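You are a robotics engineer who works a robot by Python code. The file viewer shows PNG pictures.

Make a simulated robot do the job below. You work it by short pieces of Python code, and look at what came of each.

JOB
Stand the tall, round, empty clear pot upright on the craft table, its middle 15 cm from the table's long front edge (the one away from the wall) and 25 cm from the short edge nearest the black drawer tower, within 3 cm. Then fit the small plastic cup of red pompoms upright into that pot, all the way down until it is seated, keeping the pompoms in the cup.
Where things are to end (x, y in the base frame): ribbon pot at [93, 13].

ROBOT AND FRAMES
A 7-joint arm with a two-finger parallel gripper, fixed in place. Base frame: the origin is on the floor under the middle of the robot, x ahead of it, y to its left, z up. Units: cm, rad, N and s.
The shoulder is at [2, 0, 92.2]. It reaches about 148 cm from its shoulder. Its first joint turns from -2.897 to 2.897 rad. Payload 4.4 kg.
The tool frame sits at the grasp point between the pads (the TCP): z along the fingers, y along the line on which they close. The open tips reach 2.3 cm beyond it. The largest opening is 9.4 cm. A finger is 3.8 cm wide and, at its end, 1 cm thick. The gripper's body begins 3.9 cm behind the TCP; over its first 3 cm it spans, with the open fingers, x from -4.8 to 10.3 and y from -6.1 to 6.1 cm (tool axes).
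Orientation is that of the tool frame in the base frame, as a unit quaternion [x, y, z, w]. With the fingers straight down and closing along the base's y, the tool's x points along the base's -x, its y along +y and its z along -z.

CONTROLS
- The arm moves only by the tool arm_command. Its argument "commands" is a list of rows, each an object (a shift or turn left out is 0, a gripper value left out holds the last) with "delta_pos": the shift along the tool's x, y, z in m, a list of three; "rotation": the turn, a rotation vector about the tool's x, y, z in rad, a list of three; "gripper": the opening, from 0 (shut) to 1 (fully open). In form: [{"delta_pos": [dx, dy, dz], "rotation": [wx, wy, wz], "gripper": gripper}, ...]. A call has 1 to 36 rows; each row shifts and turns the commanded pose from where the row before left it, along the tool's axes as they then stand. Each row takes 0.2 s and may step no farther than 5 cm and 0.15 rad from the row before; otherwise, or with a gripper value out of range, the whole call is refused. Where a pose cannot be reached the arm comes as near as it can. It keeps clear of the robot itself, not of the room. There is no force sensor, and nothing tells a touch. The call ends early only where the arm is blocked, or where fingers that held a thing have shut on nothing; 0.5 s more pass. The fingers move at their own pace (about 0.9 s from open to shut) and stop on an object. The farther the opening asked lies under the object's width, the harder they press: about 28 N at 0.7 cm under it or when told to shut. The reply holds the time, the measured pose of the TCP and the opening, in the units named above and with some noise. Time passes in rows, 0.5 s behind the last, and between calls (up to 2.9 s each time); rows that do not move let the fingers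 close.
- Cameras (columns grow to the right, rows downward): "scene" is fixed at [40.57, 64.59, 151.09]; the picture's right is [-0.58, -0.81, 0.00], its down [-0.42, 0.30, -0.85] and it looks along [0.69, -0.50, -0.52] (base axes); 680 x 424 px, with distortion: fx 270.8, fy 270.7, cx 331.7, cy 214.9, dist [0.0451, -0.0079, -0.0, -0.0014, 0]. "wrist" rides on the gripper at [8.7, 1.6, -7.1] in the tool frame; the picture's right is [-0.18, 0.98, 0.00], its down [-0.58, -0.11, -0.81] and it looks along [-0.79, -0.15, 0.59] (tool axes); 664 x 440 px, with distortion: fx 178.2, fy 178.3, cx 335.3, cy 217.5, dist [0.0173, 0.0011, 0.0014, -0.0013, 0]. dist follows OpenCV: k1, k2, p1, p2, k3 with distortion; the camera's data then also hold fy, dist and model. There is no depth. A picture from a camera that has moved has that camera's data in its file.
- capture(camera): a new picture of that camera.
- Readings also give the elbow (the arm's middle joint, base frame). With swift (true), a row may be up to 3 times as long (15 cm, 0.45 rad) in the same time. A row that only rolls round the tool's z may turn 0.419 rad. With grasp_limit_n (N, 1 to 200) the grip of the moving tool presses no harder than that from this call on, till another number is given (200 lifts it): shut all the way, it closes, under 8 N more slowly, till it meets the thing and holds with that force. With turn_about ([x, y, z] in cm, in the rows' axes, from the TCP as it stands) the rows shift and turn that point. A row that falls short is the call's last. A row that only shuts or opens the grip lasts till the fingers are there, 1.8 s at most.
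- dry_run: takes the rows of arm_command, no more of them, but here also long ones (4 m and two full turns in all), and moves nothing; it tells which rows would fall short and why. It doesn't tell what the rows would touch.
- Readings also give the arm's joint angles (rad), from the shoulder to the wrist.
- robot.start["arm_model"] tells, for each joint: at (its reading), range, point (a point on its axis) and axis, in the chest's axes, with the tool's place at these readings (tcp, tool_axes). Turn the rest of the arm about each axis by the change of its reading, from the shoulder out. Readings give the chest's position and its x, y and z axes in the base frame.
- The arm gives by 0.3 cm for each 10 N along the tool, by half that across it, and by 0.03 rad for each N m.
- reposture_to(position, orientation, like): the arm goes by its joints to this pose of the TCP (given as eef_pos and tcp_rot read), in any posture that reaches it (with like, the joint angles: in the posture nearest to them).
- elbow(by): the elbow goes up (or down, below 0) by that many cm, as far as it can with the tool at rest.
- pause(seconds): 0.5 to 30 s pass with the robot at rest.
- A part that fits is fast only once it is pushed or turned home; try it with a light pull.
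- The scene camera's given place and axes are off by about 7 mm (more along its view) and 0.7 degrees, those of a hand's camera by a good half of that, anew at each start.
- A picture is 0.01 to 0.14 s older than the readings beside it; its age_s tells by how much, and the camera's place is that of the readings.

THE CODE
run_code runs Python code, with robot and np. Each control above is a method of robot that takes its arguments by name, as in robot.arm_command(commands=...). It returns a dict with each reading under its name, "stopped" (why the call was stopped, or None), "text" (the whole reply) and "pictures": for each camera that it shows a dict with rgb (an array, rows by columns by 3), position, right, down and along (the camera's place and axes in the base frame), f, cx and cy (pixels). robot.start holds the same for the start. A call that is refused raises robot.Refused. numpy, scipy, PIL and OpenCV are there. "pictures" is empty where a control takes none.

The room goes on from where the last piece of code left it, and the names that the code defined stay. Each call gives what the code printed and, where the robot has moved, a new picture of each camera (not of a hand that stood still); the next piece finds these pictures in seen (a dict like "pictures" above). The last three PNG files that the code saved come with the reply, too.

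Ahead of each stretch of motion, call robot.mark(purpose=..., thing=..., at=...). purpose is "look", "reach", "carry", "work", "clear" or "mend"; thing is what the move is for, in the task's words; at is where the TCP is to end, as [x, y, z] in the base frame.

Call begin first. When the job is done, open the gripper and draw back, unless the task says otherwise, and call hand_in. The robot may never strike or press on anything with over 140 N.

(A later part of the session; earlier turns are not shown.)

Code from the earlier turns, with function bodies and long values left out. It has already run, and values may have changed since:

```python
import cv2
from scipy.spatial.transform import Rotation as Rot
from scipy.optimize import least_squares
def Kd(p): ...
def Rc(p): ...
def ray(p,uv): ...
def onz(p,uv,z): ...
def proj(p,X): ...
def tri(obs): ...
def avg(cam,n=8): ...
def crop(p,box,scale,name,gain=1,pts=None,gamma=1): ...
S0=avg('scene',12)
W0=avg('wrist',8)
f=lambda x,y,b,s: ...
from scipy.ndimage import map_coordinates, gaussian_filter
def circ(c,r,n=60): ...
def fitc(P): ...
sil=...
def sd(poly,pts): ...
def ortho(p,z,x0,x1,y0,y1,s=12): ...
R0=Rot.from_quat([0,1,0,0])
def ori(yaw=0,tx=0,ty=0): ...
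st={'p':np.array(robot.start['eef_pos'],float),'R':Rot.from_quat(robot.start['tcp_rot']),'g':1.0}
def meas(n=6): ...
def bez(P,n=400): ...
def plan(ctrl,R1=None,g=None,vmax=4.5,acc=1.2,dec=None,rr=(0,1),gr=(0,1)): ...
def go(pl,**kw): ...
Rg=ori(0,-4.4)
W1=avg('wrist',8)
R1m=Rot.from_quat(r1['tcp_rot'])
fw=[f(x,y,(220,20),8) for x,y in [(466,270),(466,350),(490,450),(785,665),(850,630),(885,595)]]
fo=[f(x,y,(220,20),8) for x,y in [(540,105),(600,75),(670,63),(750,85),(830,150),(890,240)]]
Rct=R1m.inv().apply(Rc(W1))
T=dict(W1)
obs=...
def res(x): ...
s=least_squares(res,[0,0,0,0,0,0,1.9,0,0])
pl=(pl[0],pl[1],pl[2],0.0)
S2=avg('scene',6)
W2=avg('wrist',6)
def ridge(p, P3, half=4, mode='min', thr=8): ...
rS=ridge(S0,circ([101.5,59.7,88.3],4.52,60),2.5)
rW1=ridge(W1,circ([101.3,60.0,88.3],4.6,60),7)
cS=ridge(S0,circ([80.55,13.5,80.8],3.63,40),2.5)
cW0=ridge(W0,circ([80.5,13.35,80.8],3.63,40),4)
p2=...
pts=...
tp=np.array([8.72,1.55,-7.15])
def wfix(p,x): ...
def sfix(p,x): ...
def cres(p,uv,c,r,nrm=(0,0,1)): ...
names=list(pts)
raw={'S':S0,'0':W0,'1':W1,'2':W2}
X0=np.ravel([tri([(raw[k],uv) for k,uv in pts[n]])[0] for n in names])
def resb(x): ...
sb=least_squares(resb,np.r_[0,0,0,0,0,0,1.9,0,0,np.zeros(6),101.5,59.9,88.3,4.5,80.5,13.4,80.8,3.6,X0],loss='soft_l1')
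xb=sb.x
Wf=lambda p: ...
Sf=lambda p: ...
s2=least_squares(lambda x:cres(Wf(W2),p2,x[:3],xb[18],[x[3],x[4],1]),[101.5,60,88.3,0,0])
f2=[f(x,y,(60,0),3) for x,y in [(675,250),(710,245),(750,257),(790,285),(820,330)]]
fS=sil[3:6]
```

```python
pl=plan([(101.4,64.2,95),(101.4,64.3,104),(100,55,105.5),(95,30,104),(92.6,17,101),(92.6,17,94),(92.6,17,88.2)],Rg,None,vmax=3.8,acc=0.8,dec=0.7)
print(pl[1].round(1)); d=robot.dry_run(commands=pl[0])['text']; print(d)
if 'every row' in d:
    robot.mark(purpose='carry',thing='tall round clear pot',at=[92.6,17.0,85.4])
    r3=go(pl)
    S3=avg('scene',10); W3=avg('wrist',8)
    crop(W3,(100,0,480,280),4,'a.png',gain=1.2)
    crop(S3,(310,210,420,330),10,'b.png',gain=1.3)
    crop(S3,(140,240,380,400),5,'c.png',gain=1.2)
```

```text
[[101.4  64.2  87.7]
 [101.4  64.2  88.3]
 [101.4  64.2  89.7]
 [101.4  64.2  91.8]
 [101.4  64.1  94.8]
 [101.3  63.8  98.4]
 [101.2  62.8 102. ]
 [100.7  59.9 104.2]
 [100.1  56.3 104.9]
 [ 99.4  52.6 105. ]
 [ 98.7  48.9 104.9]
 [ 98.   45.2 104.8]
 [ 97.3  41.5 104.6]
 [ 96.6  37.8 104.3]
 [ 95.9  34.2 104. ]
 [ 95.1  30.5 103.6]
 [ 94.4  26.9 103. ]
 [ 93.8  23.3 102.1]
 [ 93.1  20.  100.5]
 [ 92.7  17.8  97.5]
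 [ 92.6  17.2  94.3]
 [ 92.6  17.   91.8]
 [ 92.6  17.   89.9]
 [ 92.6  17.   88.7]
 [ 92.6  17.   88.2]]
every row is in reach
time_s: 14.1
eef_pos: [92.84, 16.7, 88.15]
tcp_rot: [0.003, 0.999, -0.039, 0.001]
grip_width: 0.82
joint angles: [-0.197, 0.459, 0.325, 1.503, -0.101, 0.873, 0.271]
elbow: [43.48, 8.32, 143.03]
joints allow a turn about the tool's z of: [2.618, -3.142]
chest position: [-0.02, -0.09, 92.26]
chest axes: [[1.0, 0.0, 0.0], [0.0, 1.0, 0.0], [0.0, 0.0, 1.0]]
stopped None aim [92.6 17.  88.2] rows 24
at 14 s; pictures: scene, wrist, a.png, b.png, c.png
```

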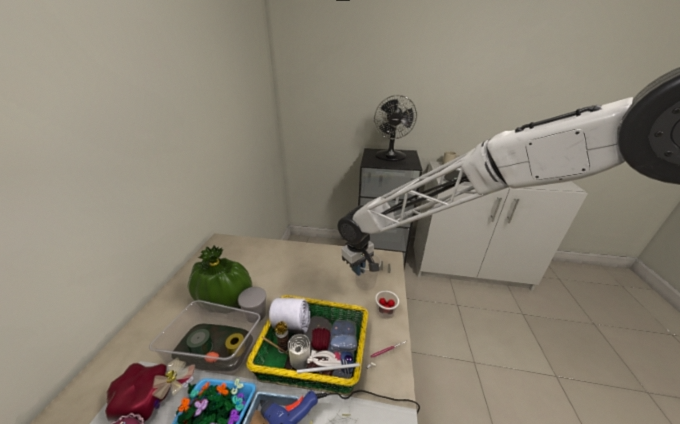

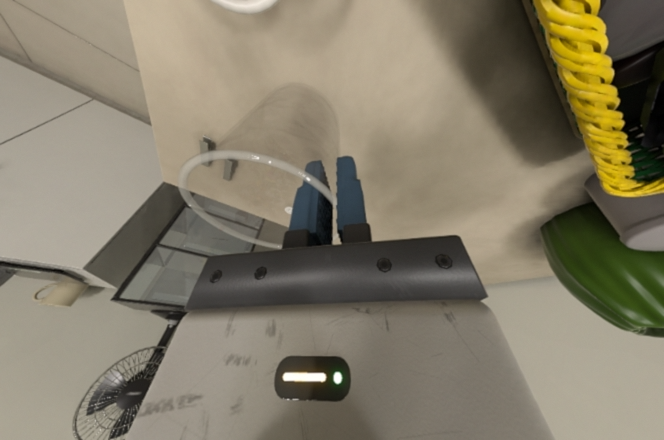

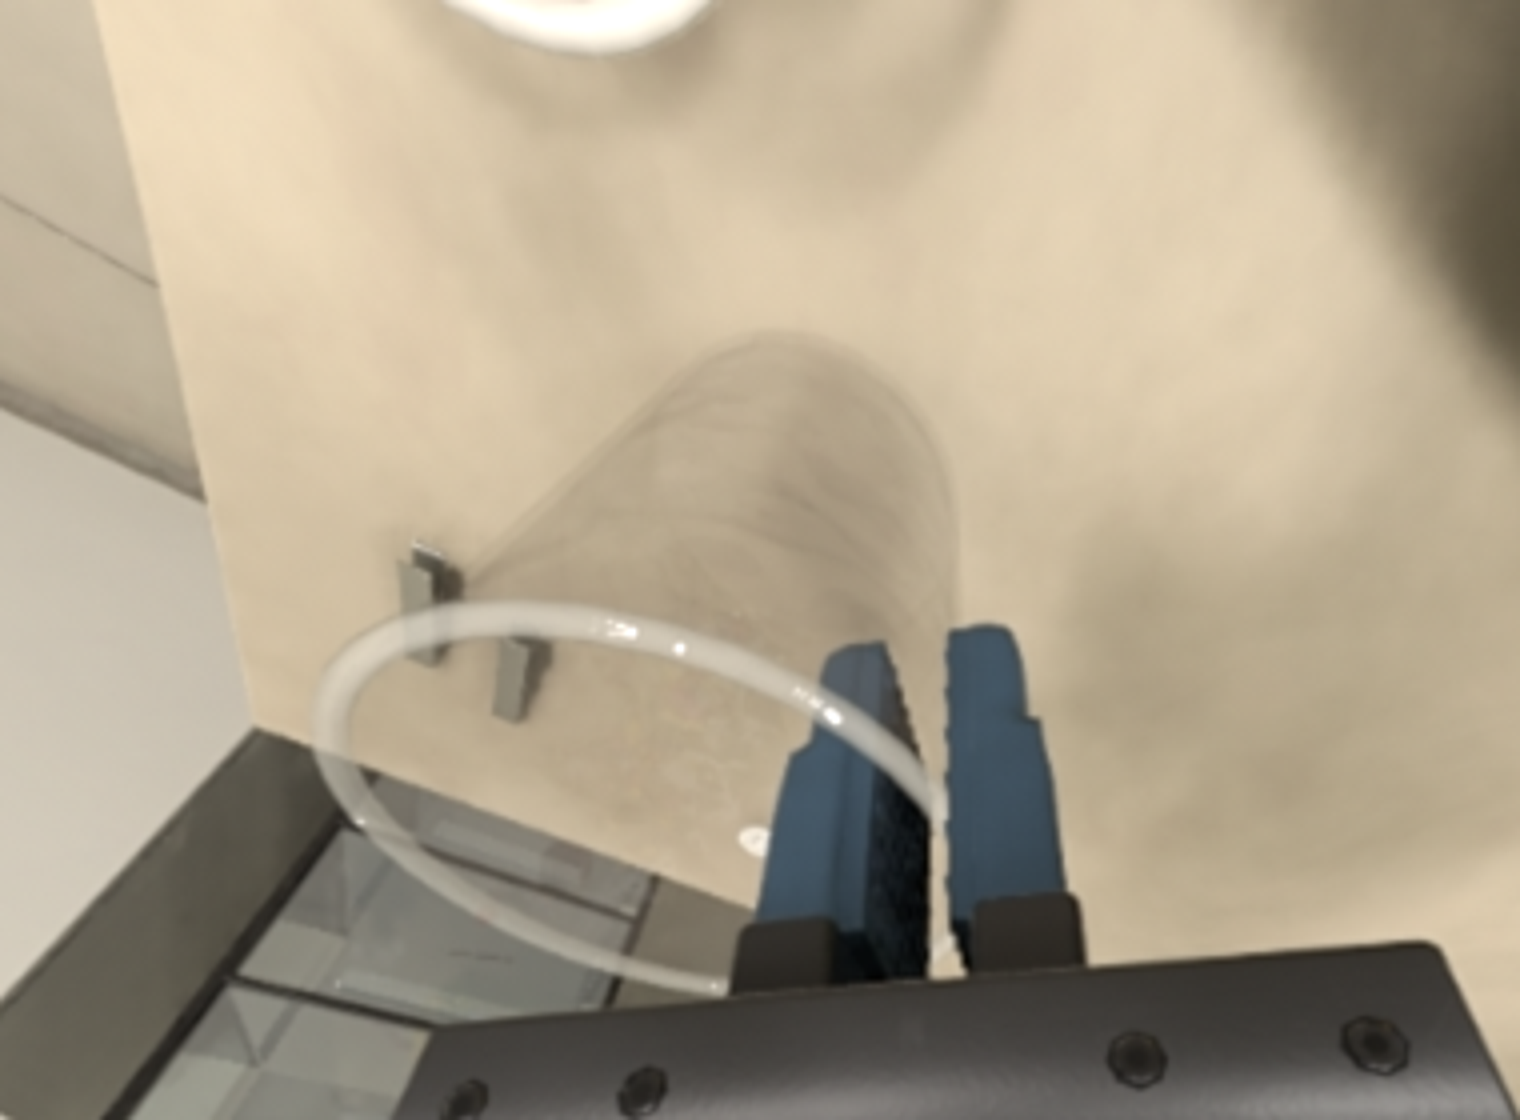

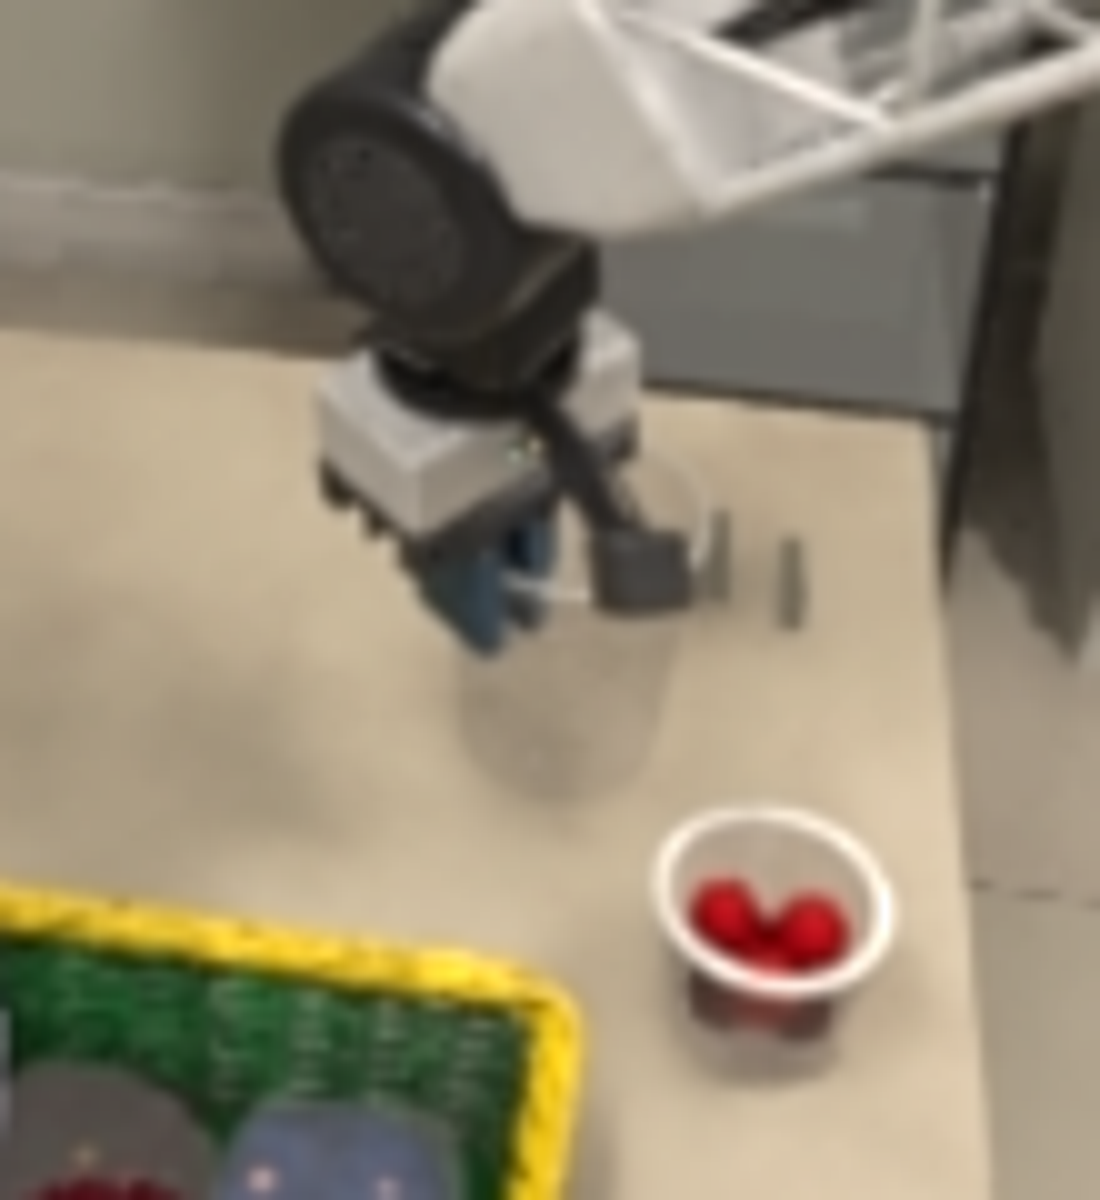

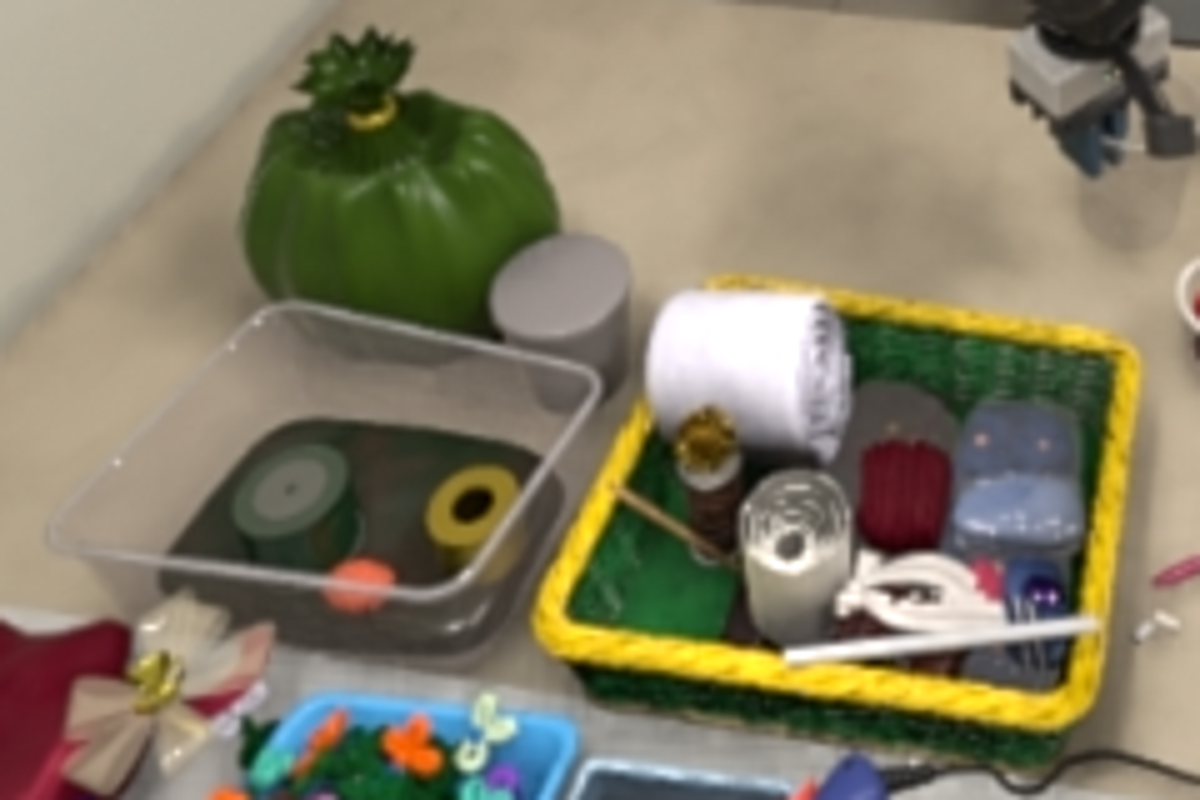

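```python
def tool(p):
    Rtool=Rc(p).T@Rct; return p['position']-Rtool@tp, Rot.from_matrix(Rtool)
for p in [W0,W1,W2,W3]: a,b=tool(p); print(a,(b*R0.inv()).as_euler('xyz',degrees=True))
p3=[f(x,y,(100,0),4) for x,y in [(333,720),(355,665),(420,632),(520,617),(620,630),(740,670),(830,715),(915,782),(715,987),(620,970),(520,930),(410,858),(350,790)]]
s3=least_squares(lambda x:cres(Wf(W3),p3,x[:3],xb[18],[x[3],x[4],1]),[92.6,13,88.8,0,0]); print('in hand',s3.x,s3.fun)
silW=[f(x,y,(100,0),4) for x,y in [(490,552),(580,468),(660,390),(715,348),(780,329),(840,342),(900,388),(940,445),(960,520),(960,600)]]
silS=[f(x,y,(310,210),10) for x,y in [(457,680),(462,735),(500,782),(560,801),(620,782),(655,725),(675,650)]]
rimS=[f(x,y,(310,210),10) for x,y in [(520,583),(570,597),(700,545),(704,515),(690,480)]]
def potres(x):
    n=np.array([x[3],x[4],1.]); n/=np.linalg.norm(n); a=np.cross([0,1,0],n); a/=np.linalg.norm(a); b=np.cross(n,a)
    t=np.linspace(0,2*np.pi,120,endpoint=False); U=np.cos(t)[:,None]*a+np.sin(t)[:,None]*b
    P=np.r_[x[:3]+x[7]*U,x[:3]-x[5]*n+x[6]*U]
    return np.r_[cres(Wf(W3),p3,x[:3],xb[18],n),sd(proj(Wf(W3),P),silW),2*sd(proj(Sf(S3),P)+x[8:10],silS),2*cres(Sf(S3),np.array(rimS)-x[8:10],x[:3],xb[18],n),x[8:10]]
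from scipy.optimize import approx_fprime
def jac(fn,h=1e-2):
    def J(x):
        return np.array([(fn(x+h*e)-fn(x-h*e))/(2*h) for e in np.eye(len(x))]).T
    return J
s4=least_squares(potres,np.r_[s3.x,11.3,3.7,4.45,0,0],jac=jac(potres,3e-3)); print(s4.x,s4.fun.round(1))
print('corner',tri([(Wf(W3),f(254,727,(100,0),4)),(Wf(W0),pts['corner'][1][1]),(Sf(S0),pts['corner'][0][1])]))
print('white',tri([(Wf(W3),f(760,841,(100,0),4)),(Wf(W1),pts['white'][1][1]),(Sf(S0),pts['white'][0][1])]))
print('s2',tri([(Wf(W3),f(513,680,(100,0),4)),(Wf(W0),pts['s2'][1][1]),(Sf(S0),pts['s2'][0][1])]))
for z in [74.4,74.7,75,75.3]:
    print(z,[ (onz(c,q,z)[:,:2].sum(1)/2**.5).round(2) for c,q in [(Wf(W3),[f(95,0,(100,0),4),f(160,290,(100,0),4),f(254,727,(100,0),4)]),(Wf(W0),[f(640,0,(340,0),4),f(82,618,(340,0),4)]),(Sf(S3),[f(930,425,(310,210),10),f(990,1150,(310,210),10)])]])
```

```text
[ 74.066 -18.563 115.914] [ 0.042 -0.102  0.08 ]
[103.425  64.882  98.048] [-4.243  0.102 -0.348]
[101.538  64.279  87.739] [-4.548 -0.161 -0.322]
[92.883 16.8   88.318] [-4.599 -0.273 -0.272]
in hand [92.812 12.625 88.902  0.002 -0.017] [ 0.481 -0.413  0.275 -0.461 -0.093  0.572  0.189 -0.369  0.53  -0.412
 -0.198  0.018 -0.144]
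[92.758 12.72  88.964  0.012 -0.02  10.361  3.547  4.452  0.359  0.574] [ 0.9 -0.2  0.2 -0.7 -0.3  0.6  0.4  0.3  0.3 -0.7 -0.4 -0.   0.1 -0.
  0.1 -0.4  0.5 -0.6 -0.8  0.3  0.5 -0.3 -0.1  0.5  0.7  0.2 -0.2  0.8
  0.2 -0.2 -0.3 -0.8 -0.   0.3  0.1  0.4  0.6]
corner (array([ 99.67, -15.42,  74.65]), array([0.4 , 0.12, 0.36]))
white (array([109.53,   3.52,  74.66]), array([0.11, 0.11, 0.07]))
s2 (array([98.54, -1.7 , 74.98]), array([0.31, 0.08, 0.24]))
74.4 [array([59.65, 59.62, 59.72]), array([59.66, 59.67]), array([59.13, 59.36])]
74.7 [array([59.84, 59.82, 59.92]), array([59.5 , 59.52]), array([59.19, 59.42])]
75 [array([60.04, 60.02, 60.11]), array([59.35, 59.36]), array([59.25, 59.48])]
75.3 [array([60.24, 60.21, 60.31]), array([59.19, 59.21]), array([59.31, 59.54])]
at 14 s; pictures: none, as the robot has not moved
```

```python
robot.mark(purpose='carry',thing='tall round clear pot',at=[92.8,17.1,84.75])
pl=plan([(92.6,17.3,84.65)],ori(0,-5.3,-0.2),None,vmax=0.9,acc=0.6,dec=0.2)
r4=go(pl)
S4=avg('scene',10); W4=avg('wrist',8)
a,b=tool(W4); print(a,(b*R0.inv()).as_euler('xyz',degrees=True))
crop(W4,(100,0,480,280),4,'a.png',gain=1.2,pts=p3+silW)
crop(S4,(310,210,420,330),10,'b.png',gain=1.3)
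```

```text
time_s: 15.7
eef_pos: [92.78, 17.12, 84.62]
tcp_rot: [0.004, 0.999, -0.046, 0.002]
grip_width: 0.82
joint angles: [-0.204, 0.483, 0.344, 1.501, -0.122, 0.833, 0.293]
elbow: [44.81, 8.89, 141.6]
joints allow a turn about the tool's z of: [2.618, -3.142]
chest position: [-0.02, -0.09, 92.26]
chest axes: [[1.0, 0.0, 0.0], [0.0, 1.0, 0.0], [0.0, 0.0, 1.0]]
stopped None aim [92.6  17.3  84.65] rows 7
[92.635 17.241 84.494] [-5.228 -0.219 -0.289]
at 16 s; pictures: scene, wrist, a.png, b.png
```

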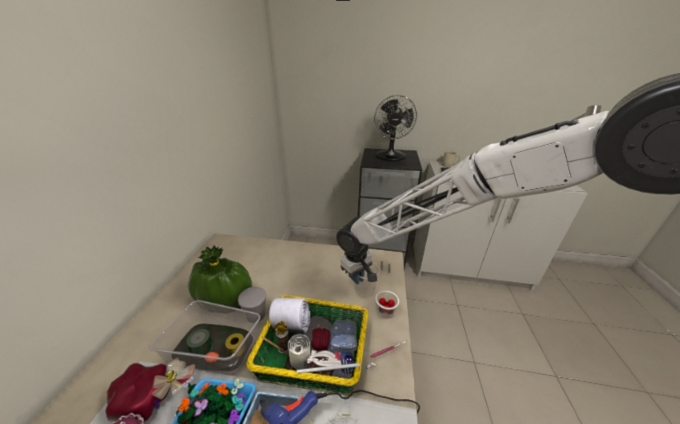

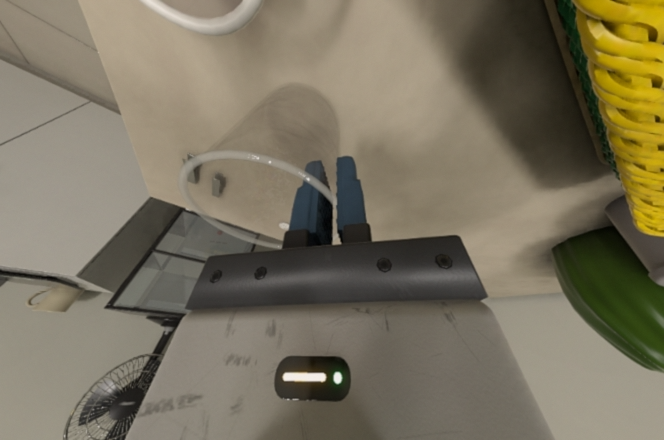

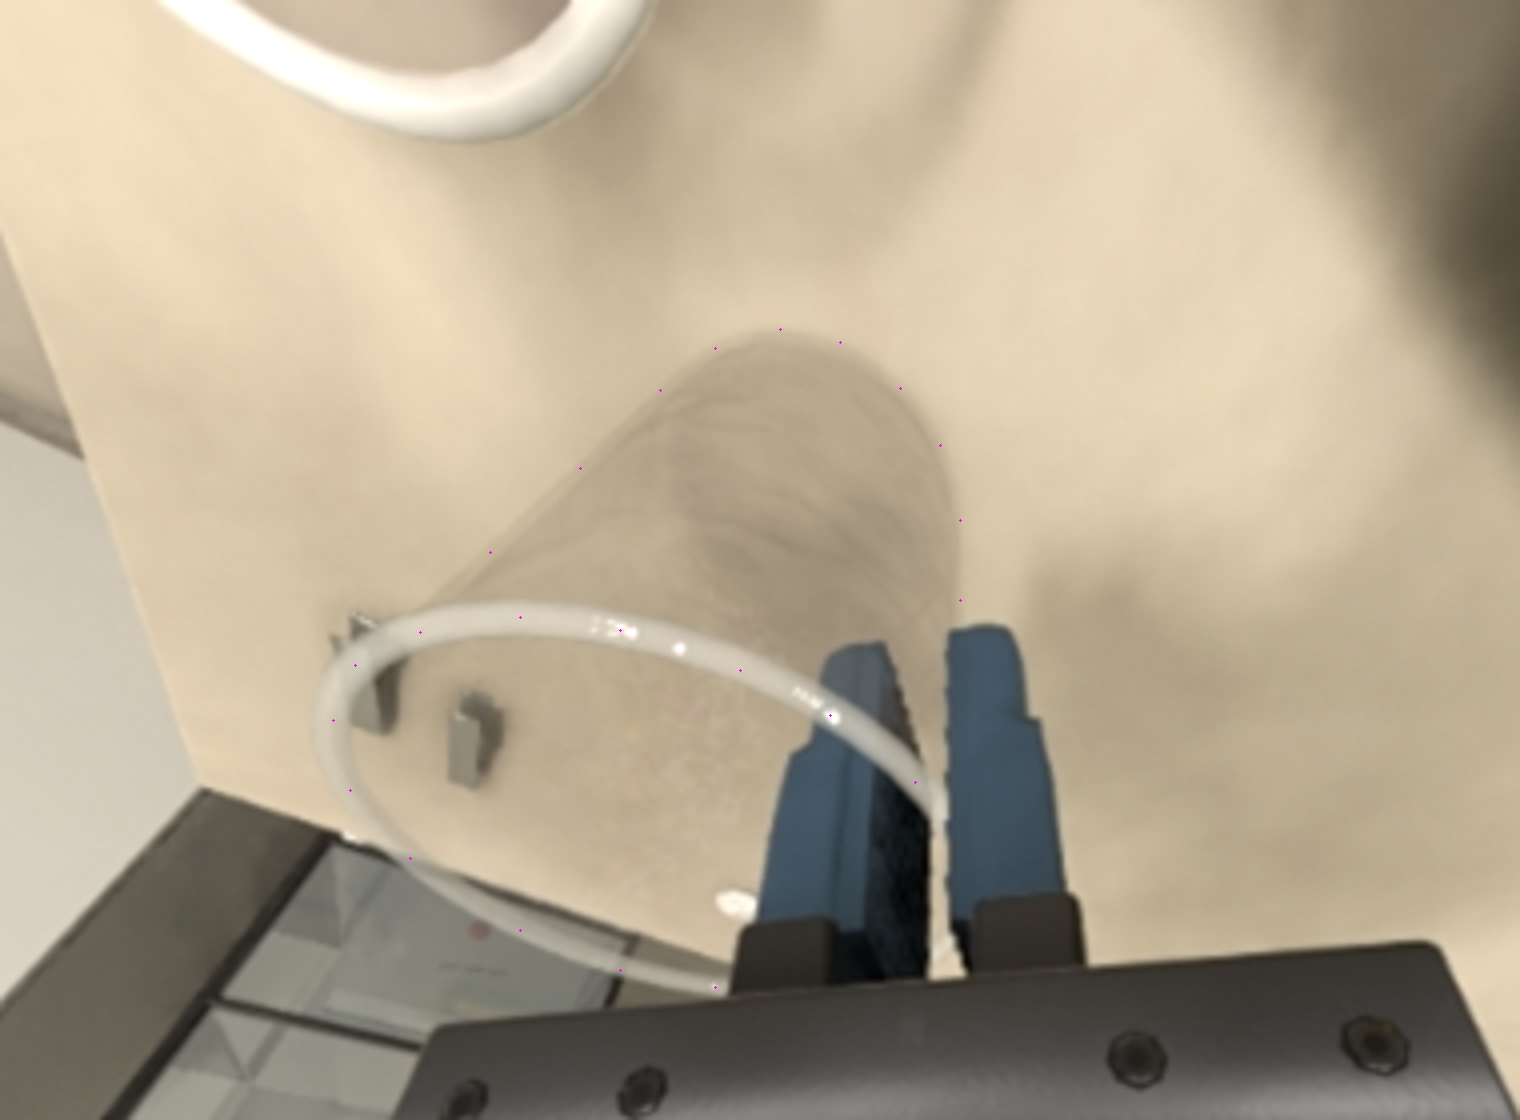

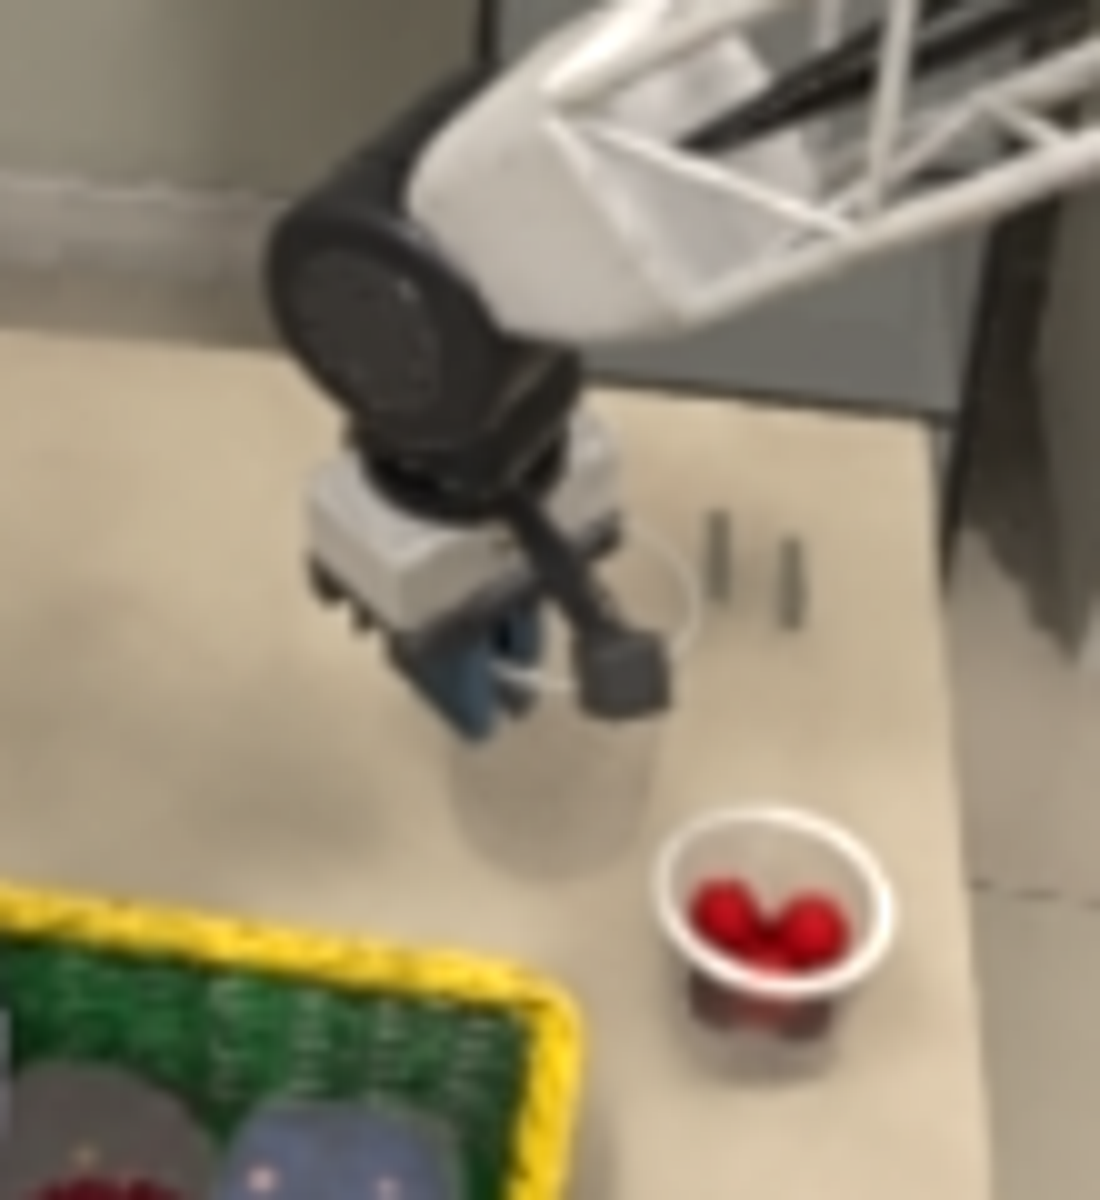

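```python
def edge(p,uvs,nrm,half=3,ch=None,sign=0,w=2):
    g=np.array(p['rgb'],float); g=g.mean(2) if ch is None else g[...,ch]; d=np.arange(-half,half+.01,.05); out=[]
    for a,b in zip(np.array(uvs,float),np.array(nrm,float)):
        b=b/np.linalg.norm(b); t=np.array([-b[1],b[0]])
        v=np.mean([map_coordinates(g,[(a+k*t+d[:,None]*b)[:,1],(a+k*t+d[:,None]*b)[:,0]],order=3,mode='nearest') for k in range(-w,w+1)],0)
        gr=gaussian_filter(np.gradient(v,d),10); gr=np.abs(gr) if sign==0 else sign*gr
        out.append(a+b*d[gr.argmax()])
    return np.array(out)
def nr(P):
    P=np.array(P); t=np.gradient(P,axis=0); return np.c_[-t[:,1],t[:,0]]
print((edge(W4,silW,nr(silW))-edge(W3,silW,nr(silW))).T)
for box in [(300,170,315,186),(265,157,275,167),(335,152,358,165)]:
    A=W3['rgb'].mean(2).astype(np.float32);B=W4['rgb'].mean(2).astype(np.float32)
    M=np.array([[1,0,box[0]],[0,1,box[1]]],np.float32)
    cc,M=cv2.findTransformECC(A[box[1]:box[3],box[0]:box[2]],B,M,cv2.MOTION_TRANSLATION); print(cc,M[:,2]-box[:2])
print([robot.capture(camera='wrist')['pictures']['wrist']['position'] for i in range(3)])
def line(p,a,b,n=8,**k):
    P=np.linspace(a,b,n); return edge(p,P,nr(P),**k)
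E={'3':line(W3,f(100,20,(100,0),4),f(203,490,(100,0),4),ch=2),'4':line(W4,f(5,245,(100,0),4),f(80,450,(100,0),4)),'0':line(W0,f(630,10,(340,0),4),f(110,585,(340,0),4),half=2),'S':line(S3,f(950,680,(310,210),10),f(990,1150,(310,210),10),half=2)}
E2={'3':line(W3,f(400,778,(100,0),4),f(740,902,(100,0),4)),'4':line(W4,f(220,792,(100,0),4),f(720,960,(100,0),4)),'S':line(S0,(220,234.4),(400,251.8),half=2),'1':line(W1,(10,151),(230,222),half=4)}
C={'3':Wf(W3),'4':Wf(W4),'0':Wf(W0),'S':Sf(S0),'1':Wf(W1)}
for z in [74,74.5,75]:
    print(z); 
    for k in E: print(' long',k,onz(C[k],E[k],z)[:,:2].sum(1)/2**.5)
    for k in E2: print(' short',k,onz(C[k],E2[k],z)[:,:2]@[1,-1]/2**.5)
c4=[f(x,y,(100,0),4) for x,y in [(210,5),(290,52),(370,92),(450,107),(520,97),(575,60),(608,10)]]
for z in [80,80.3,80.6,81]: print(z,fitc(onz(Wf(W4),c4,z)),fitc(onz(Wf(W0),cW0[:,:2],z)),fitc(onz(Sf(S0),cS[:,:2],z)))
```

```text
[[-0.034  0.034  0.066  0.068  0.01  -0.044  0.072  0.091  0.198  0.25 ]
 [-0.037  0.036  0.075  0.134  0.2    0.09  -0.07  -0.041 -0.026  0.   ]]
0.9943665553800919 [-0.187 -0.126]
0.9939804819078379 [-0.011  0.034]
0.9929252762933806 [0.253 0.175]
[array([83.9 , 19.48, 91.44]), array([83.9 , 19.48, 91.44]), array([83.9 , 19.48, 91.44])]
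74
 long 3 [59.335 59.334 59.337 59.349 59.351 59.36  59.351 59.369]
 long 4 [59.343 59.342 59.353 59.367 59.369 59.369 59.388 59.391]
 long 0 [59.79  59.756 59.756 59.738 59.749 59.726 59.691 59.607]
 long S [59.316 59.383 59.336 59.329 59.341 59.319 59.348 59.328]
 short 3 [82.648 82.627 82.583 82.552 82.579 82.582 82.561 82.512]
 short 4 [82.324 82.298 82.729 82.213 82.412 82.39  82.19  82.16 ]
 short S [82.326 82.04  82.28  82.341 82.343 82.252 82.328 82.129]
 short 1 [82.106 82.226 82.275 82.294 84.56  84.646 82.269 82.136]
74.5
 long 3 [59.666 59.664 59.667 59.679 59.681 59.69  59.681 59.699]
 long 4 [59.752 59.751 59.762 59.775 59.778 59.778 59.796 59.798]
 long 0 [59.532 59.498 59.498 59.48  59.491 59.469 59.434 59.35 ]
 long S [59.414 59.48  59.434 59.427 59.439 59.417 59.446 59.426]
 short 3 [81.791 81.771 81.727 81.698 81.723 81.727 81.706 81.658]
 short 4 [81.271 81.245 81.663 81.162 81.355 81.334 81.141 81.111]
 short S [81.683 81.398 81.637 81.698 81.7   81.609 81.684 81.487]
 short 1 [81.101 81.219 81.267 81.286 83.515 83.599 81.261 81.13 ]
75
 long 3 [59.996 59.994 59.997 60.009 60.011 60.019 60.011 60.028]
 long 4 [60.162 60.161 60.171 60.184 60.186 60.186 60.203 60.206]
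 long 0 [59.274 59.241 59.24  59.223 59.233 59.211 59.177 59.094]
 long S [59.512 59.578 59.532 59.525 59.537 59.515 59.544 59.524]
 short 3 [80.934 80.914 80.872 80.843 80.868 80.871 80.851 80.804]
 short 4 [80.217 80.192 80.598 80.112 80.299 80.279 80.091 80.062]
 short S [81.039 80.756 80.994 81.054 81.056 80.966 81.041 80.844]
 short 1 [80.096 80.212 80.259 80.277 82.47  82.553 80.253 80.124]
80 (array([81.34, 13.34]), np.float64(3.67), np.float64(0.016)) (array([81.3 , 13.95]), np.float64(3.69), np.float64(0.029)) (array([81.41, 13.11]), np.float64(3.65), np.float64(0.026))
80.3 (array([81.42, 13.51]), np.float64(3.57), np.float64(0.016)) (array([81.19, 13.74]), np.float64(3.66), np.float64(0.029)) (array([81.24, 13.33]), np.float64(3.63), np.float64(0.026))
80.6 (array([81.5 , 13.67]), np.float64(3.47), np.float64(0.015)) (array([81.08, 13.52]), np.float64(3.64), np.float64(0.029)) (array([81.07, 13.55]), np.float64(3.62), np.float64(0.026))
81 (array([81.61, 13.89]), np.float64(3.34), np.float64(0.015)) (array([80.94, 13.23]), np.float64(3.6), np.float64(0.029)) (array([80.84, 13.84]), np.float64(3.6), np.float64(0.026))
at 16 s; pictures: none, as the robot has not moved
```

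```python
raw={'S':S0,'0':W0,'1':W1,'2':W2,'3':W3,'4':W4}
pts['corner']=pts['corner'][:2]+[('3',f(254,727,(100,0),4)),('4',f(203,787,(100,0),4))]
pts['white']=pts['white'][:2]+[('3',f(760,841,(100,0),4)),('4',f(738,903,(100,0),4))]
pts['s2']=pts['s2'][:2]+[('3',f(513,680,(100,0),4)),('4',f(464,750,(100,0),4))]
E2['4']=E2['4'][[0,1,3,6,7]]; E2['1']=E2['1'][[1,2,3,6]]
names=list(pts); X0=xb[23:]
wk=['0','1','2','3','4']
def cams_of(x):
    c={'S':sfix(S0,x[9:15])}
    for i,k in enumerate(wk): c[k]=wfix(sfix(raw[k],x[27+6*i:33+6*i]),x[:6])
    return c
def resb2(x):
    c=cams_of(x); m=27+6*len(wk)
    e=[res(x[:9]),x[9:12]/0.6,x[12:15]/0.008,x[27:m]/np.tile([.08,.08,.08,.002,.002,.002],len(wk))]
    e+=[cres(c['S'],rS[:,:2],x[15:18],x[18])/0.7,cres(c['1'],rW1[:,:2],x[15:18],x[18])/2,cres(c['S'],cS[:,:2],x[19:22],x[22])/0.7,cres(c['0'],cW0[:,:2],x[19:22],x[22])/1.5,cres(c['4'],c4,x[19:22],x[22])/1.5]
    zt,th,d1,d2=x[23:27]; n1=np.array([np.cos(th),np.sin(th)]); n2=np.array([np.sin(th),-np.cos(th)])
    for EE,n,d in [(E,n1,d1),(E2,n2,d2)]:
        for k,uv in EE.items():
            P=onz(c[k],uv,zt); dd=P[:,:2]@n-d
            gx=(onz(c[k],uv+[1,0],zt)-P)[:,:2]@n; gy=(onz(c[k],uv+[0,1],zt)-P)[:,:2]@n
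            e.append(dd/np.hypot(gx,gy)/0.5)
    for i,n in enumerate(names):
        for k,uv in pts[n]: e.append((proj(c[k],x[m+3*i:m+3+3*i])[0]-uv)/(0.4 if k=='S' else 0.7))
    return np.concatenate(e)
sb2=least_squares(resb2,np.r_[xb[:23],74.2,np.pi/4,59.4,82.2,np.zeros(30),X0],loss='soft_l1',x_scale='jac')
x2=sb2.x; sd2=np.sqrt(np.diag(np.linalg.inv(sb2.jac.T@sb2.jac)))
for a,b in [(0,9),(9,15),(15,19),(19,23),(23,27)]: print(x2[a:b],'+-',sd2[a:b])
print(x2[27:57].reshape(-1,6),dict(zip(names,x2[57:].reshape(-1,3))),sb2.cost,sep='\n')
xb[:23]=x2[:23]; c=cams_of(x2)
print('target',np.linalg.solve([[np.cos(x2[24]),np.sin(x2[24])],[np.sin(x2[24]),-np.cos(x2[24])]],[x2[25]+15,x2[26]-25]))
silW4=edge(W4,silW,nr(silW),half=2)
silS4=[f(x,y,(310,210),10) for x,y in [(448,770),(457,820),(495,862),(555,880),(610,862),(645,810),(660,740)]]
D=dict(S4); D['rgb']=S4['rgb']; silS4=edge(S4,silS4,nr(silS4),half=1.5,w=1)
rimS4=[f(x,y,(310,210),10) for x,y in [(505,668),(560,686),(683,645),(697,600),(680,563),(650,543)]]
def potres(x):
    n=np.array([x[3],x[4],1.]); n/=np.linalg.norm(n); a=np.cross([0,1,0],n); a/=np.linalg.norm(a); b=np.cross(n,a)
    t=np.linspace(0,2*np.pi,120,endpoint=False); U=np.cos(t)[:,None]*a+np.sin(t)[:,None]*b
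    P=np.r_[x[:3]+x[7]*U,x[:3]-x[5]*n+x[6]*U]
    return np.r_[cres(c['4'],p3,x[:3],xb[18],n),sd(proj(c['4'],P),silW4),2*sd(proj(c['S'],P)+x[8:10],silS4),2*cres(c['S'],np.array(rimS4)-x[8:10],x[:3],xb[18],n),x[8:10]*3]
s4=least_squares(potres,np.r_[92.6,13,85.2,0,0,11.3,3.7,4.45,0,0],jac=jac(potres,3e-3)); print(s4.x,s4.fun.round(1))
for z in [76,76.5,77,77.5,78]:
    print(z,[np.linalg.norm(onz(cc,q,z)[:,:2]-xb[15:17],axis=1).round(2) for cc,q in [(c['1'],fw),(c['1'],fo),(c['S'],fS)]])
```

```text
[-0.47   0.061  0.191  0.001 -0.006 -0.     1.781  0.079 -0.005] +- [0.086 0.037 0.104 0.002 0.003 0.003 0.032 0.035 0.05 ]
[ 0.052  0.184 -0.188 -0.001 -0.004  0.005] +- [0.322 0.353 0.288 0.003 0.004 0.003]
[101.802  60.208  88.408   4.527] +- [0.132 0.09  0.183 0.035]
[81.357 13.577 80.452  3.63 ] +- [0.107 0.104 0.168 0.027]
[74.422  0.784 59.718 81.751] +- [0.152 0.003 0.205 0.326]
[[ 0.004  0.002  0.002 -0.    -0.     0.   ]
 [-0.005  0.048 -0.01  -0.    -0.     0.001]
 [ 0.036 -0.043  0.035 -0.001 -0.001  0.   ]
 [-0.05   0.005 -0.068  0.001  0.001 -0.001]
 [ 0.01  -0.013  0.034 -0.001 -0.001 -0.   ]]
{'spool': array([100.773,  67.269,  83.005]), 'red': array([105.346,   7.914,  74.681]), 'white': array([109.615,   3.492,  74.678]), 'corner': array([100.04 , -15.484,  74.502]), 's1': array([95.782, -3.046, 74.771]), 's2': array([98.736, -1.742, 75.043])}
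17.526440087363817
target [92.975 12.612]
[92.545 13.04  85.169 -0.002 -0.001 10.457  3.616  4.375 -0.16   0.178] [ 0.5 -0.4  0.3 -0.4 -0.   0.6  0.2 -0.5  0.3 -0.5 -0.2  0.1 -0.1  0.8
 -1.5 -0.8  2.4 -1.1 -1.6  1.3  0.9 -0.7  0.2 -0.3  0.3 -0.4 -0.1  0.4
  0.2  0.4  0.3 -0.3 -0.2 -0.5 -0.2  1.1 -0.5  0.5]
76 [array([3.91, 3.97, 4.02, 4.09, 3.97, 3.91]), array([3.73, 3.58, 3.51, 3.45, 3.38, 3.38]), array([3.44, 2.8 , 2.43])]
76.5 [array([3.8 , 3.82, 3.82, 3.91, 3.83, 3.81]), array([3.72, 3.61, 3.58, 3.54, 3.48, 3.48]), array([3.43, 3.  , 2.76])]
77 [array([3.69, 3.67, 3.63, 3.73, 3.71, 3.72]), array([3.72, 3.65, 3.65, 3.64, 3.59, 3.57]), array([3.47, 3.25, 3.1 ])]
77.5 [array([3.6 , 3.54, 3.45, 3.55, 3.59, 3.64]), array([3.73, 3.7 , 3.73, 3.74, 3.7 , 3.67]), array([3.55, 3.52, 3.45])]
78 [array([3.51, 3.41, 3.27, 3.39, 3.48, 3.57]), array([3.75, 3.75, 3.81, 3.84, 3.8 , 3.76]), array([3.68, 3.81, 3.81])]
at 16 s; pictures: none, as the robot has not moved
```

```python
robot.mark(purpose='carry',thing='tall round clear pot',at=[92.7,17.2,84.4])
pl=plan([(92.6,17.3,84.4)],None,None,vmax=0.3,acc=0.3)
r5=go(pl)
W5=avg('wrist',4)
print((edge(W5,silW,nr(silW))-edge(W4,silW,nr(silW))).T)
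robot.mark(purpose='clear',thing='tall round clear pot',at=[92.7,17.2,84.4])
r=robot.arm_command(commands=[{'gripper':0.24}]); st['g']=0.24; print(r['grip_width'],r['stopped'])
robot.mark(purpose='reach',thing='small plastic cup of red pompoms',at=[81.35,13.6,81.7])
pl=plan([(92.6,17.6,87.5),(92.4,17.8,91.2),(87,15.8,91.8),(81.3,13.65,91),(81.25,13.65,87.5)],ori(0.3,0,0),0.21,vmax=2.8,acc=0.8,dec=0.7,rr=(0.25,0.85),gr=(0.4,0.5))
print(pl[1].round(1))
r6=go(pl)
S6=avg('scene',10); W6=avg('wrist',8)
crop(W6,(200,20,460,260),5,'a.png',gain=1.1)
crop(S6,(310,210,430,330),10,'b.png',gain=1.3)
```

```text
time_s: 16.6
eef_pos: [92.81, 17.12, 84.39]
tcp_rot: [0.004, 0.999, -0.046, 0.002]
grip_width: 0.78
joint angles: [-0.206, 0.485, 0.346, 1.499, -0.122, 0.833, 0.295]
elbow: [45.07, 9.06, 141.3]
joints allow a turn about the tool's z of: [2.618, -3.142]
chest position: [-0.02, -0.09, 92.26]
chest axes: [[1.0, 0.0, 0.0], [0.0, 1.0, 0.0], [0.0, 0.0, 1.0]]
stopped None aim [92.6 17.3 84.4] rows 2
[[ 0.785  1.138  2.259  0.227  0.134 -1.235  0.323 -1.047 -0.545  2.05 ]
 [ 0.841  1.194  2.541  0.446  2.797  2.513 -0.313  0.476  0.07   0.   ]]
2.3 None
[[92.6 17.3 84.4]
 [92.6 17.3 84.9]
 [92.6 17.4 86.1]
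 [92.5 17.6 88. ]
 [91.6 17.4 90.3]
 [89.3 16.7 91.4]
 [86.8 15.7 91.5]
 [84.3 14.8 91.3]
 [82.4 14.1 90.3]
 [81.5 13.7 88.9]
 [81.3 13.7 87.9]
 [81.2 13.6 87.5]]
time_s: 19.9
eef_pos: [81.48, 13.51, 87.49]
tcp_rot: [0.0, 1.0, -0.001, 0.0]
grip_width: 1.97
joint angles: [-0.169, 0.284, 0.401, 1.71, -0.002, 0.749, 0.168]
elbow: [36.4, 5.76, 147.94]
joints allow a turn about the tool's z of: [2.793, -3.142]
chest position: [-0.02, -0.09, 92.26]
chest axes: [[1.0, 0.0, 0.0], [0.0, 1.0, 0.0], [0.0, 0.0, 1.0]]
stopped None aim [81.25 13.65 87.5 ] rows 11
at 20 s; pictures: scene, wrist, a.png, b.png
```

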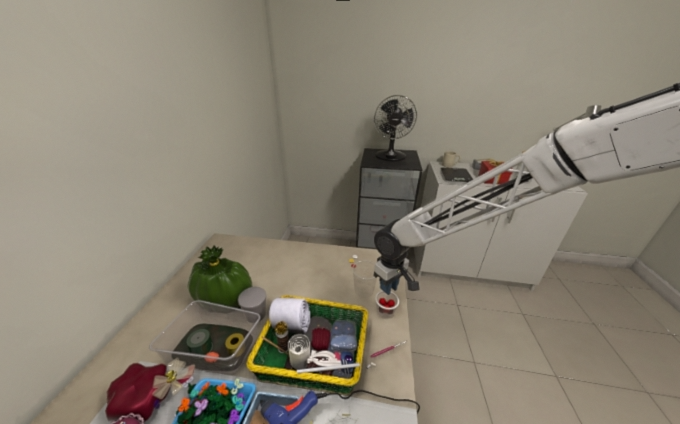

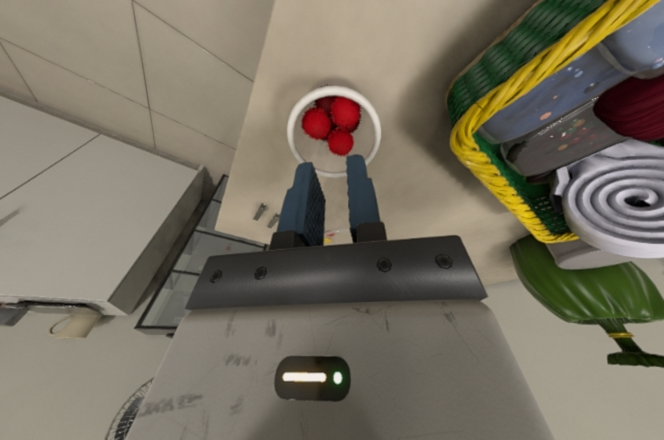

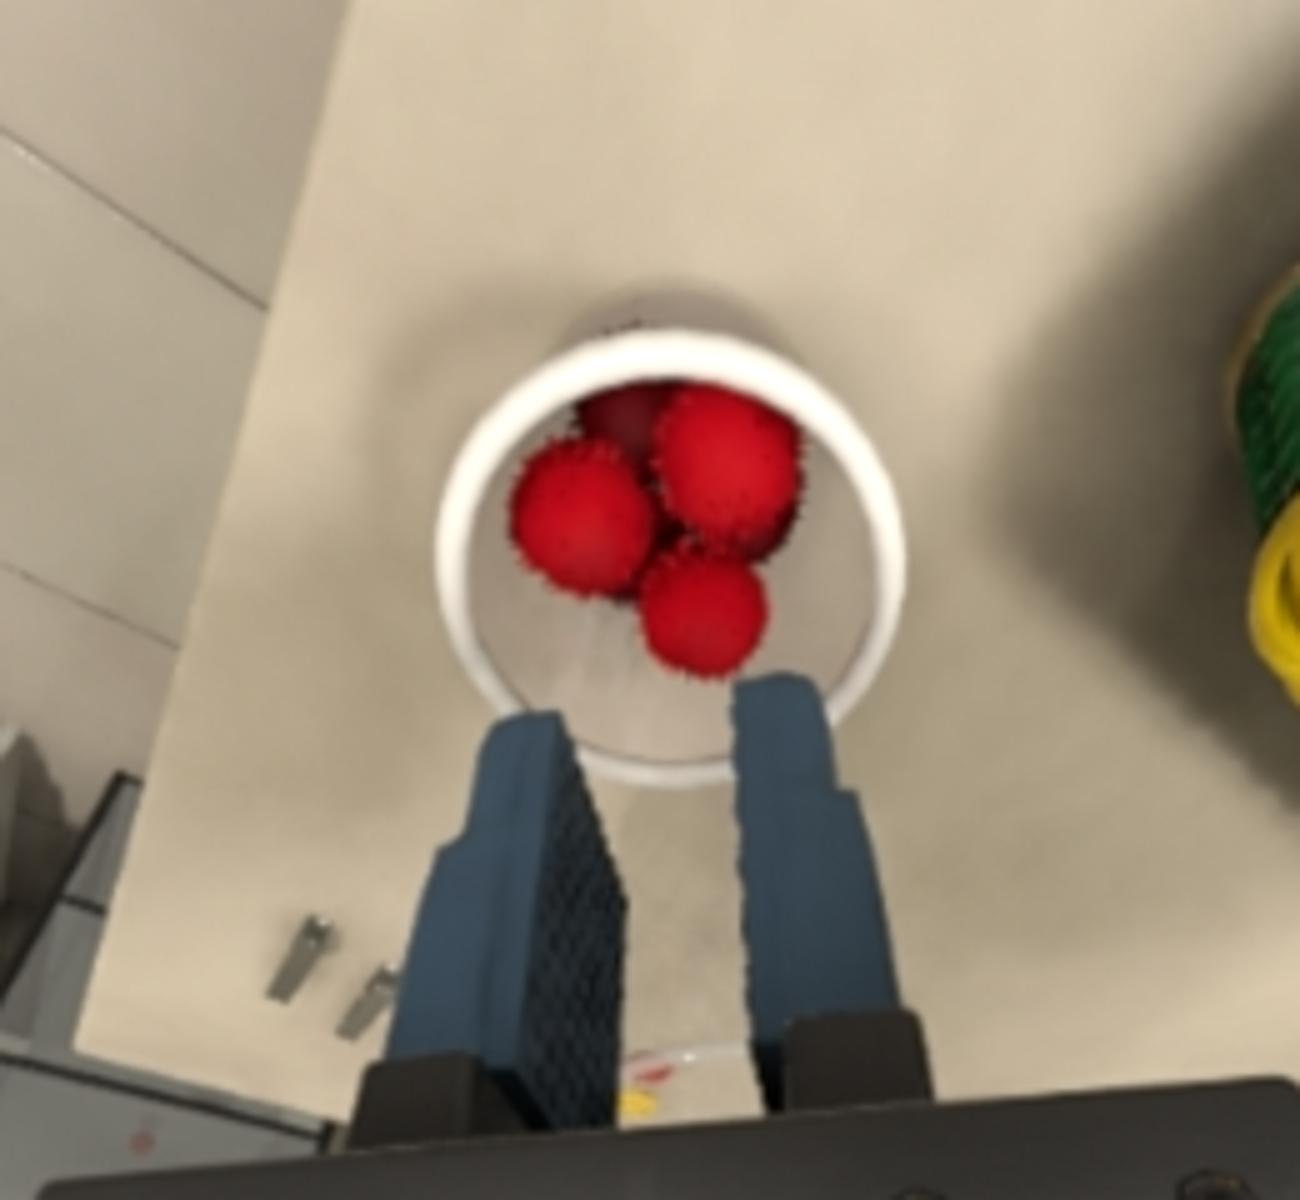

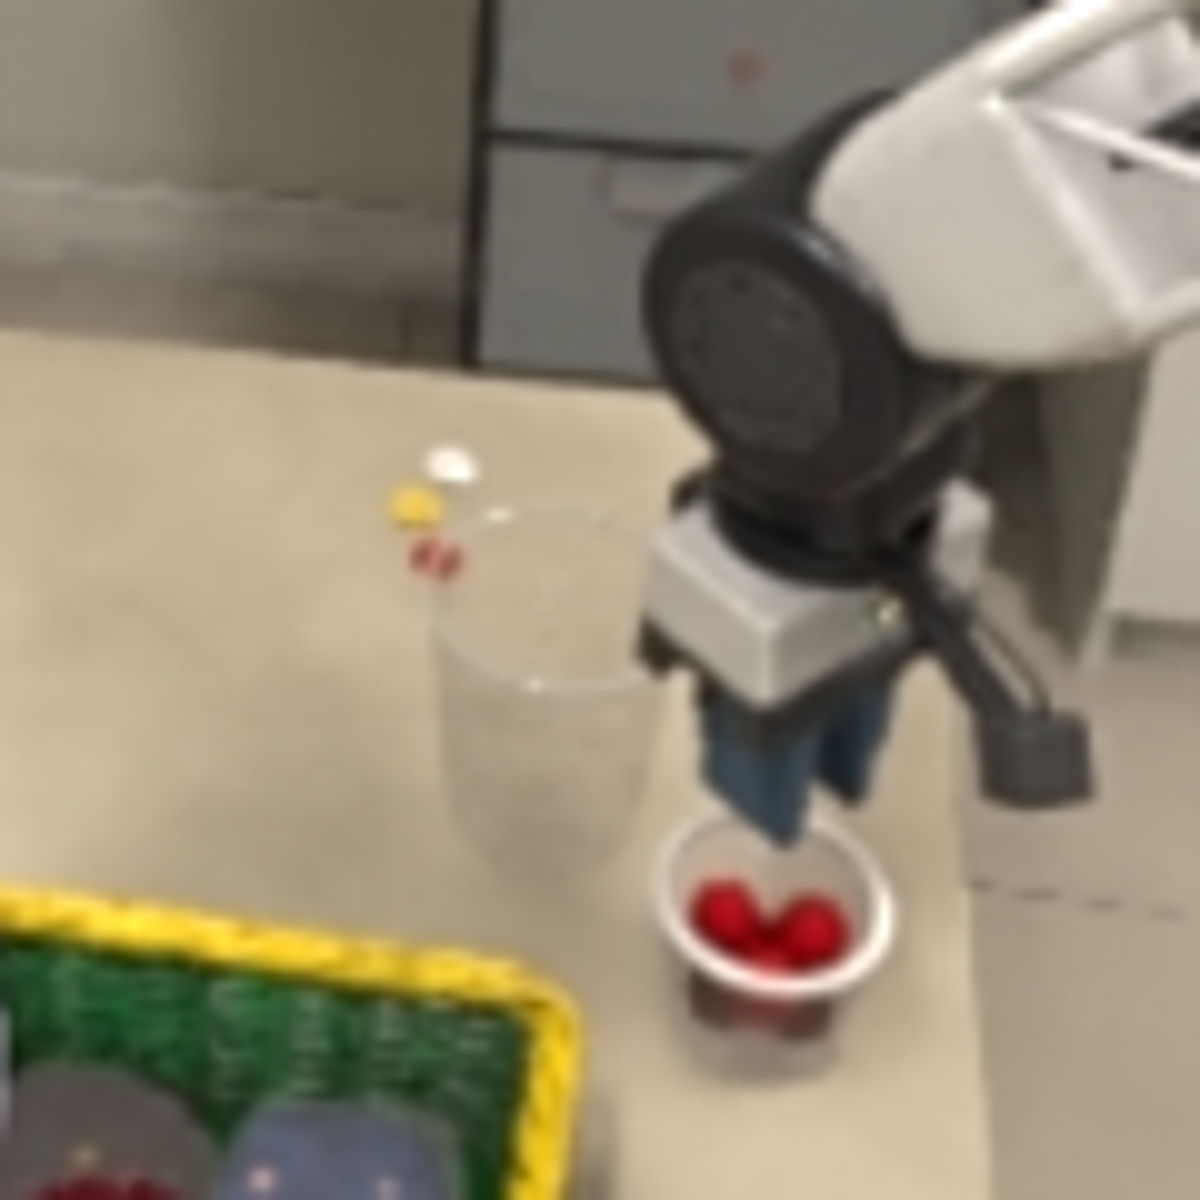

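```python
a,b=tool(W6); print(a,(b*R0.inv()).as_euler('xyz',degrees=True))
c6=ridge(Wf(W6),circ([81.36,13.58,80.45],3.63,48),8,thr=6)
ok=[not(v>158 and (290<u<320 or 343<u<372)) for u,v in c6[:,:2]]; c6=c6[ok]; print(len(c6))
for z in [80,80.2,80.4,80.6]: print(z,fitc(onz(Wf(W6),c6[:,:2],z)),fitc(onz(Wf(W6),c6[:,2:4],z)),fitc(onz(Wf(W6),c6[:,4:6],z)),fitc(onz(Wf(W4),c4,z)))
pp=[[(510,735),(460,655),(704,615)],[(615,755),(430,515),(583,518)],[(565,810),(650,395),(728,462)]]
for a,b,c_ in pp:
    X,e=tri([(Sf(S0),f(*a,(340,240),12)),(Wf(W0),f(*b,(470,10),12)),(Wf(W6),f(*c_,(200,20),5))])
    print(X,e,'px/cm',np.linalg.norm(proj(Wf(W6),X+[0,.5,0])-proj(Wf(W6),X-[0,.5,0]))*5)
ps=ridge(Sf(S6),circ([92.6,13,85.15],4.53,48),2.5,thr=2.5); ps=ps[ps[:,0]<372]; print(len(ps))
print(fitc(onz(Sf(S6),ps[:,:2],85.1)))
print('pot rim near',onz(Wf(W6),[f(630,1062,(200,20),5),f(690,1054,(200,20),5),f(745,1050,(200,20),5)],85.1))
print('cup foot',[fitc(onz(Wf(W6),[f(x,y,(200,20),5) for x,y in [(560,345),(605,303),(670,287),(735,298),(790,345)]],z)) for z in [74.4]])
crop(S6,(340,245,410,325),14,'b.png',gain=1.3,pts=np.r_[ps[:,:2]])
crop(W6,(270,60,400,190),9,'a.png',pts=np.r_[c6[:,2:4],c6[:,4:6]])
```

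```text
[81.438 13.662 87.534] [-0.071 -0.018  0.206]
36
80 (array([81.68, 13.54]), np.float64(3.76), np.float64(0.012)) (array([81.7 , 13.55]), np.float64(3.52), np.float64(0.028)) (array([81.67, 13.54]), np.float64(4.0), np.float64(0.025)) (array([81.34, 13.37]), np.float64(3.66), np.float64(0.016))
80.2 (array([81.56, 13.57]), np.float64(3.71), np.float64(0.011)) (array([81.58, 13.57]), np.float64(3.47), np.float64(0.028)) (array([81.55, 13.57]), np.float64(3.95), np.float64(0.025)) (array([81.39, 13.48]), np.float64(3.6), np.float64(0.016))
80.4 (array([81.45, 13.59]), np.float64(3.66), np.float64(0.011)) (array([81.46, 13.59]), np.float64(3.42), np.float64(0.027)) (array([81.44, 13.59]), np.float64(3.89), np.float64(0.024)) (array([81.45, 13.59]), np.float64(3.53), np.float64(0.015))
80.6 (array([81.33, 13.62]), np.float64(3.6), np.float64(0.011)) (array([81.35, 13.62]), np.float64(3.37), np.float64(0.027)) (array([81.32, 13.61]), np.float64(3.84), np.float64(0.024)) (array([81.5, 13.7]), np.float64(3.47), np.float64(0.015))
[82.96 13.87 78.25] [0.07 0.08 0.07] px/cm 50.98457851544819
[80.7  12.14 78.53] [0.04 0.12 0.09] px/cm 55.699260185924196
[80.12 14.68 78.48] [0.08 0.12 0.14] px/cm 60.162946299362254
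16
(array([92.65, 13.1 ]), np.float64(4.66), np.float64(0.083))
pot rim near [[88.18  11.486 85.1  ]
 [88.097 12.731 85.1  ]
 [88.145 13.827 85.1  ]]
cup foot [(array([81.86, 13.58]), np.float64(3.1), np.float64(0.015))]
at 20 s; pictures: b.png, a.png
```

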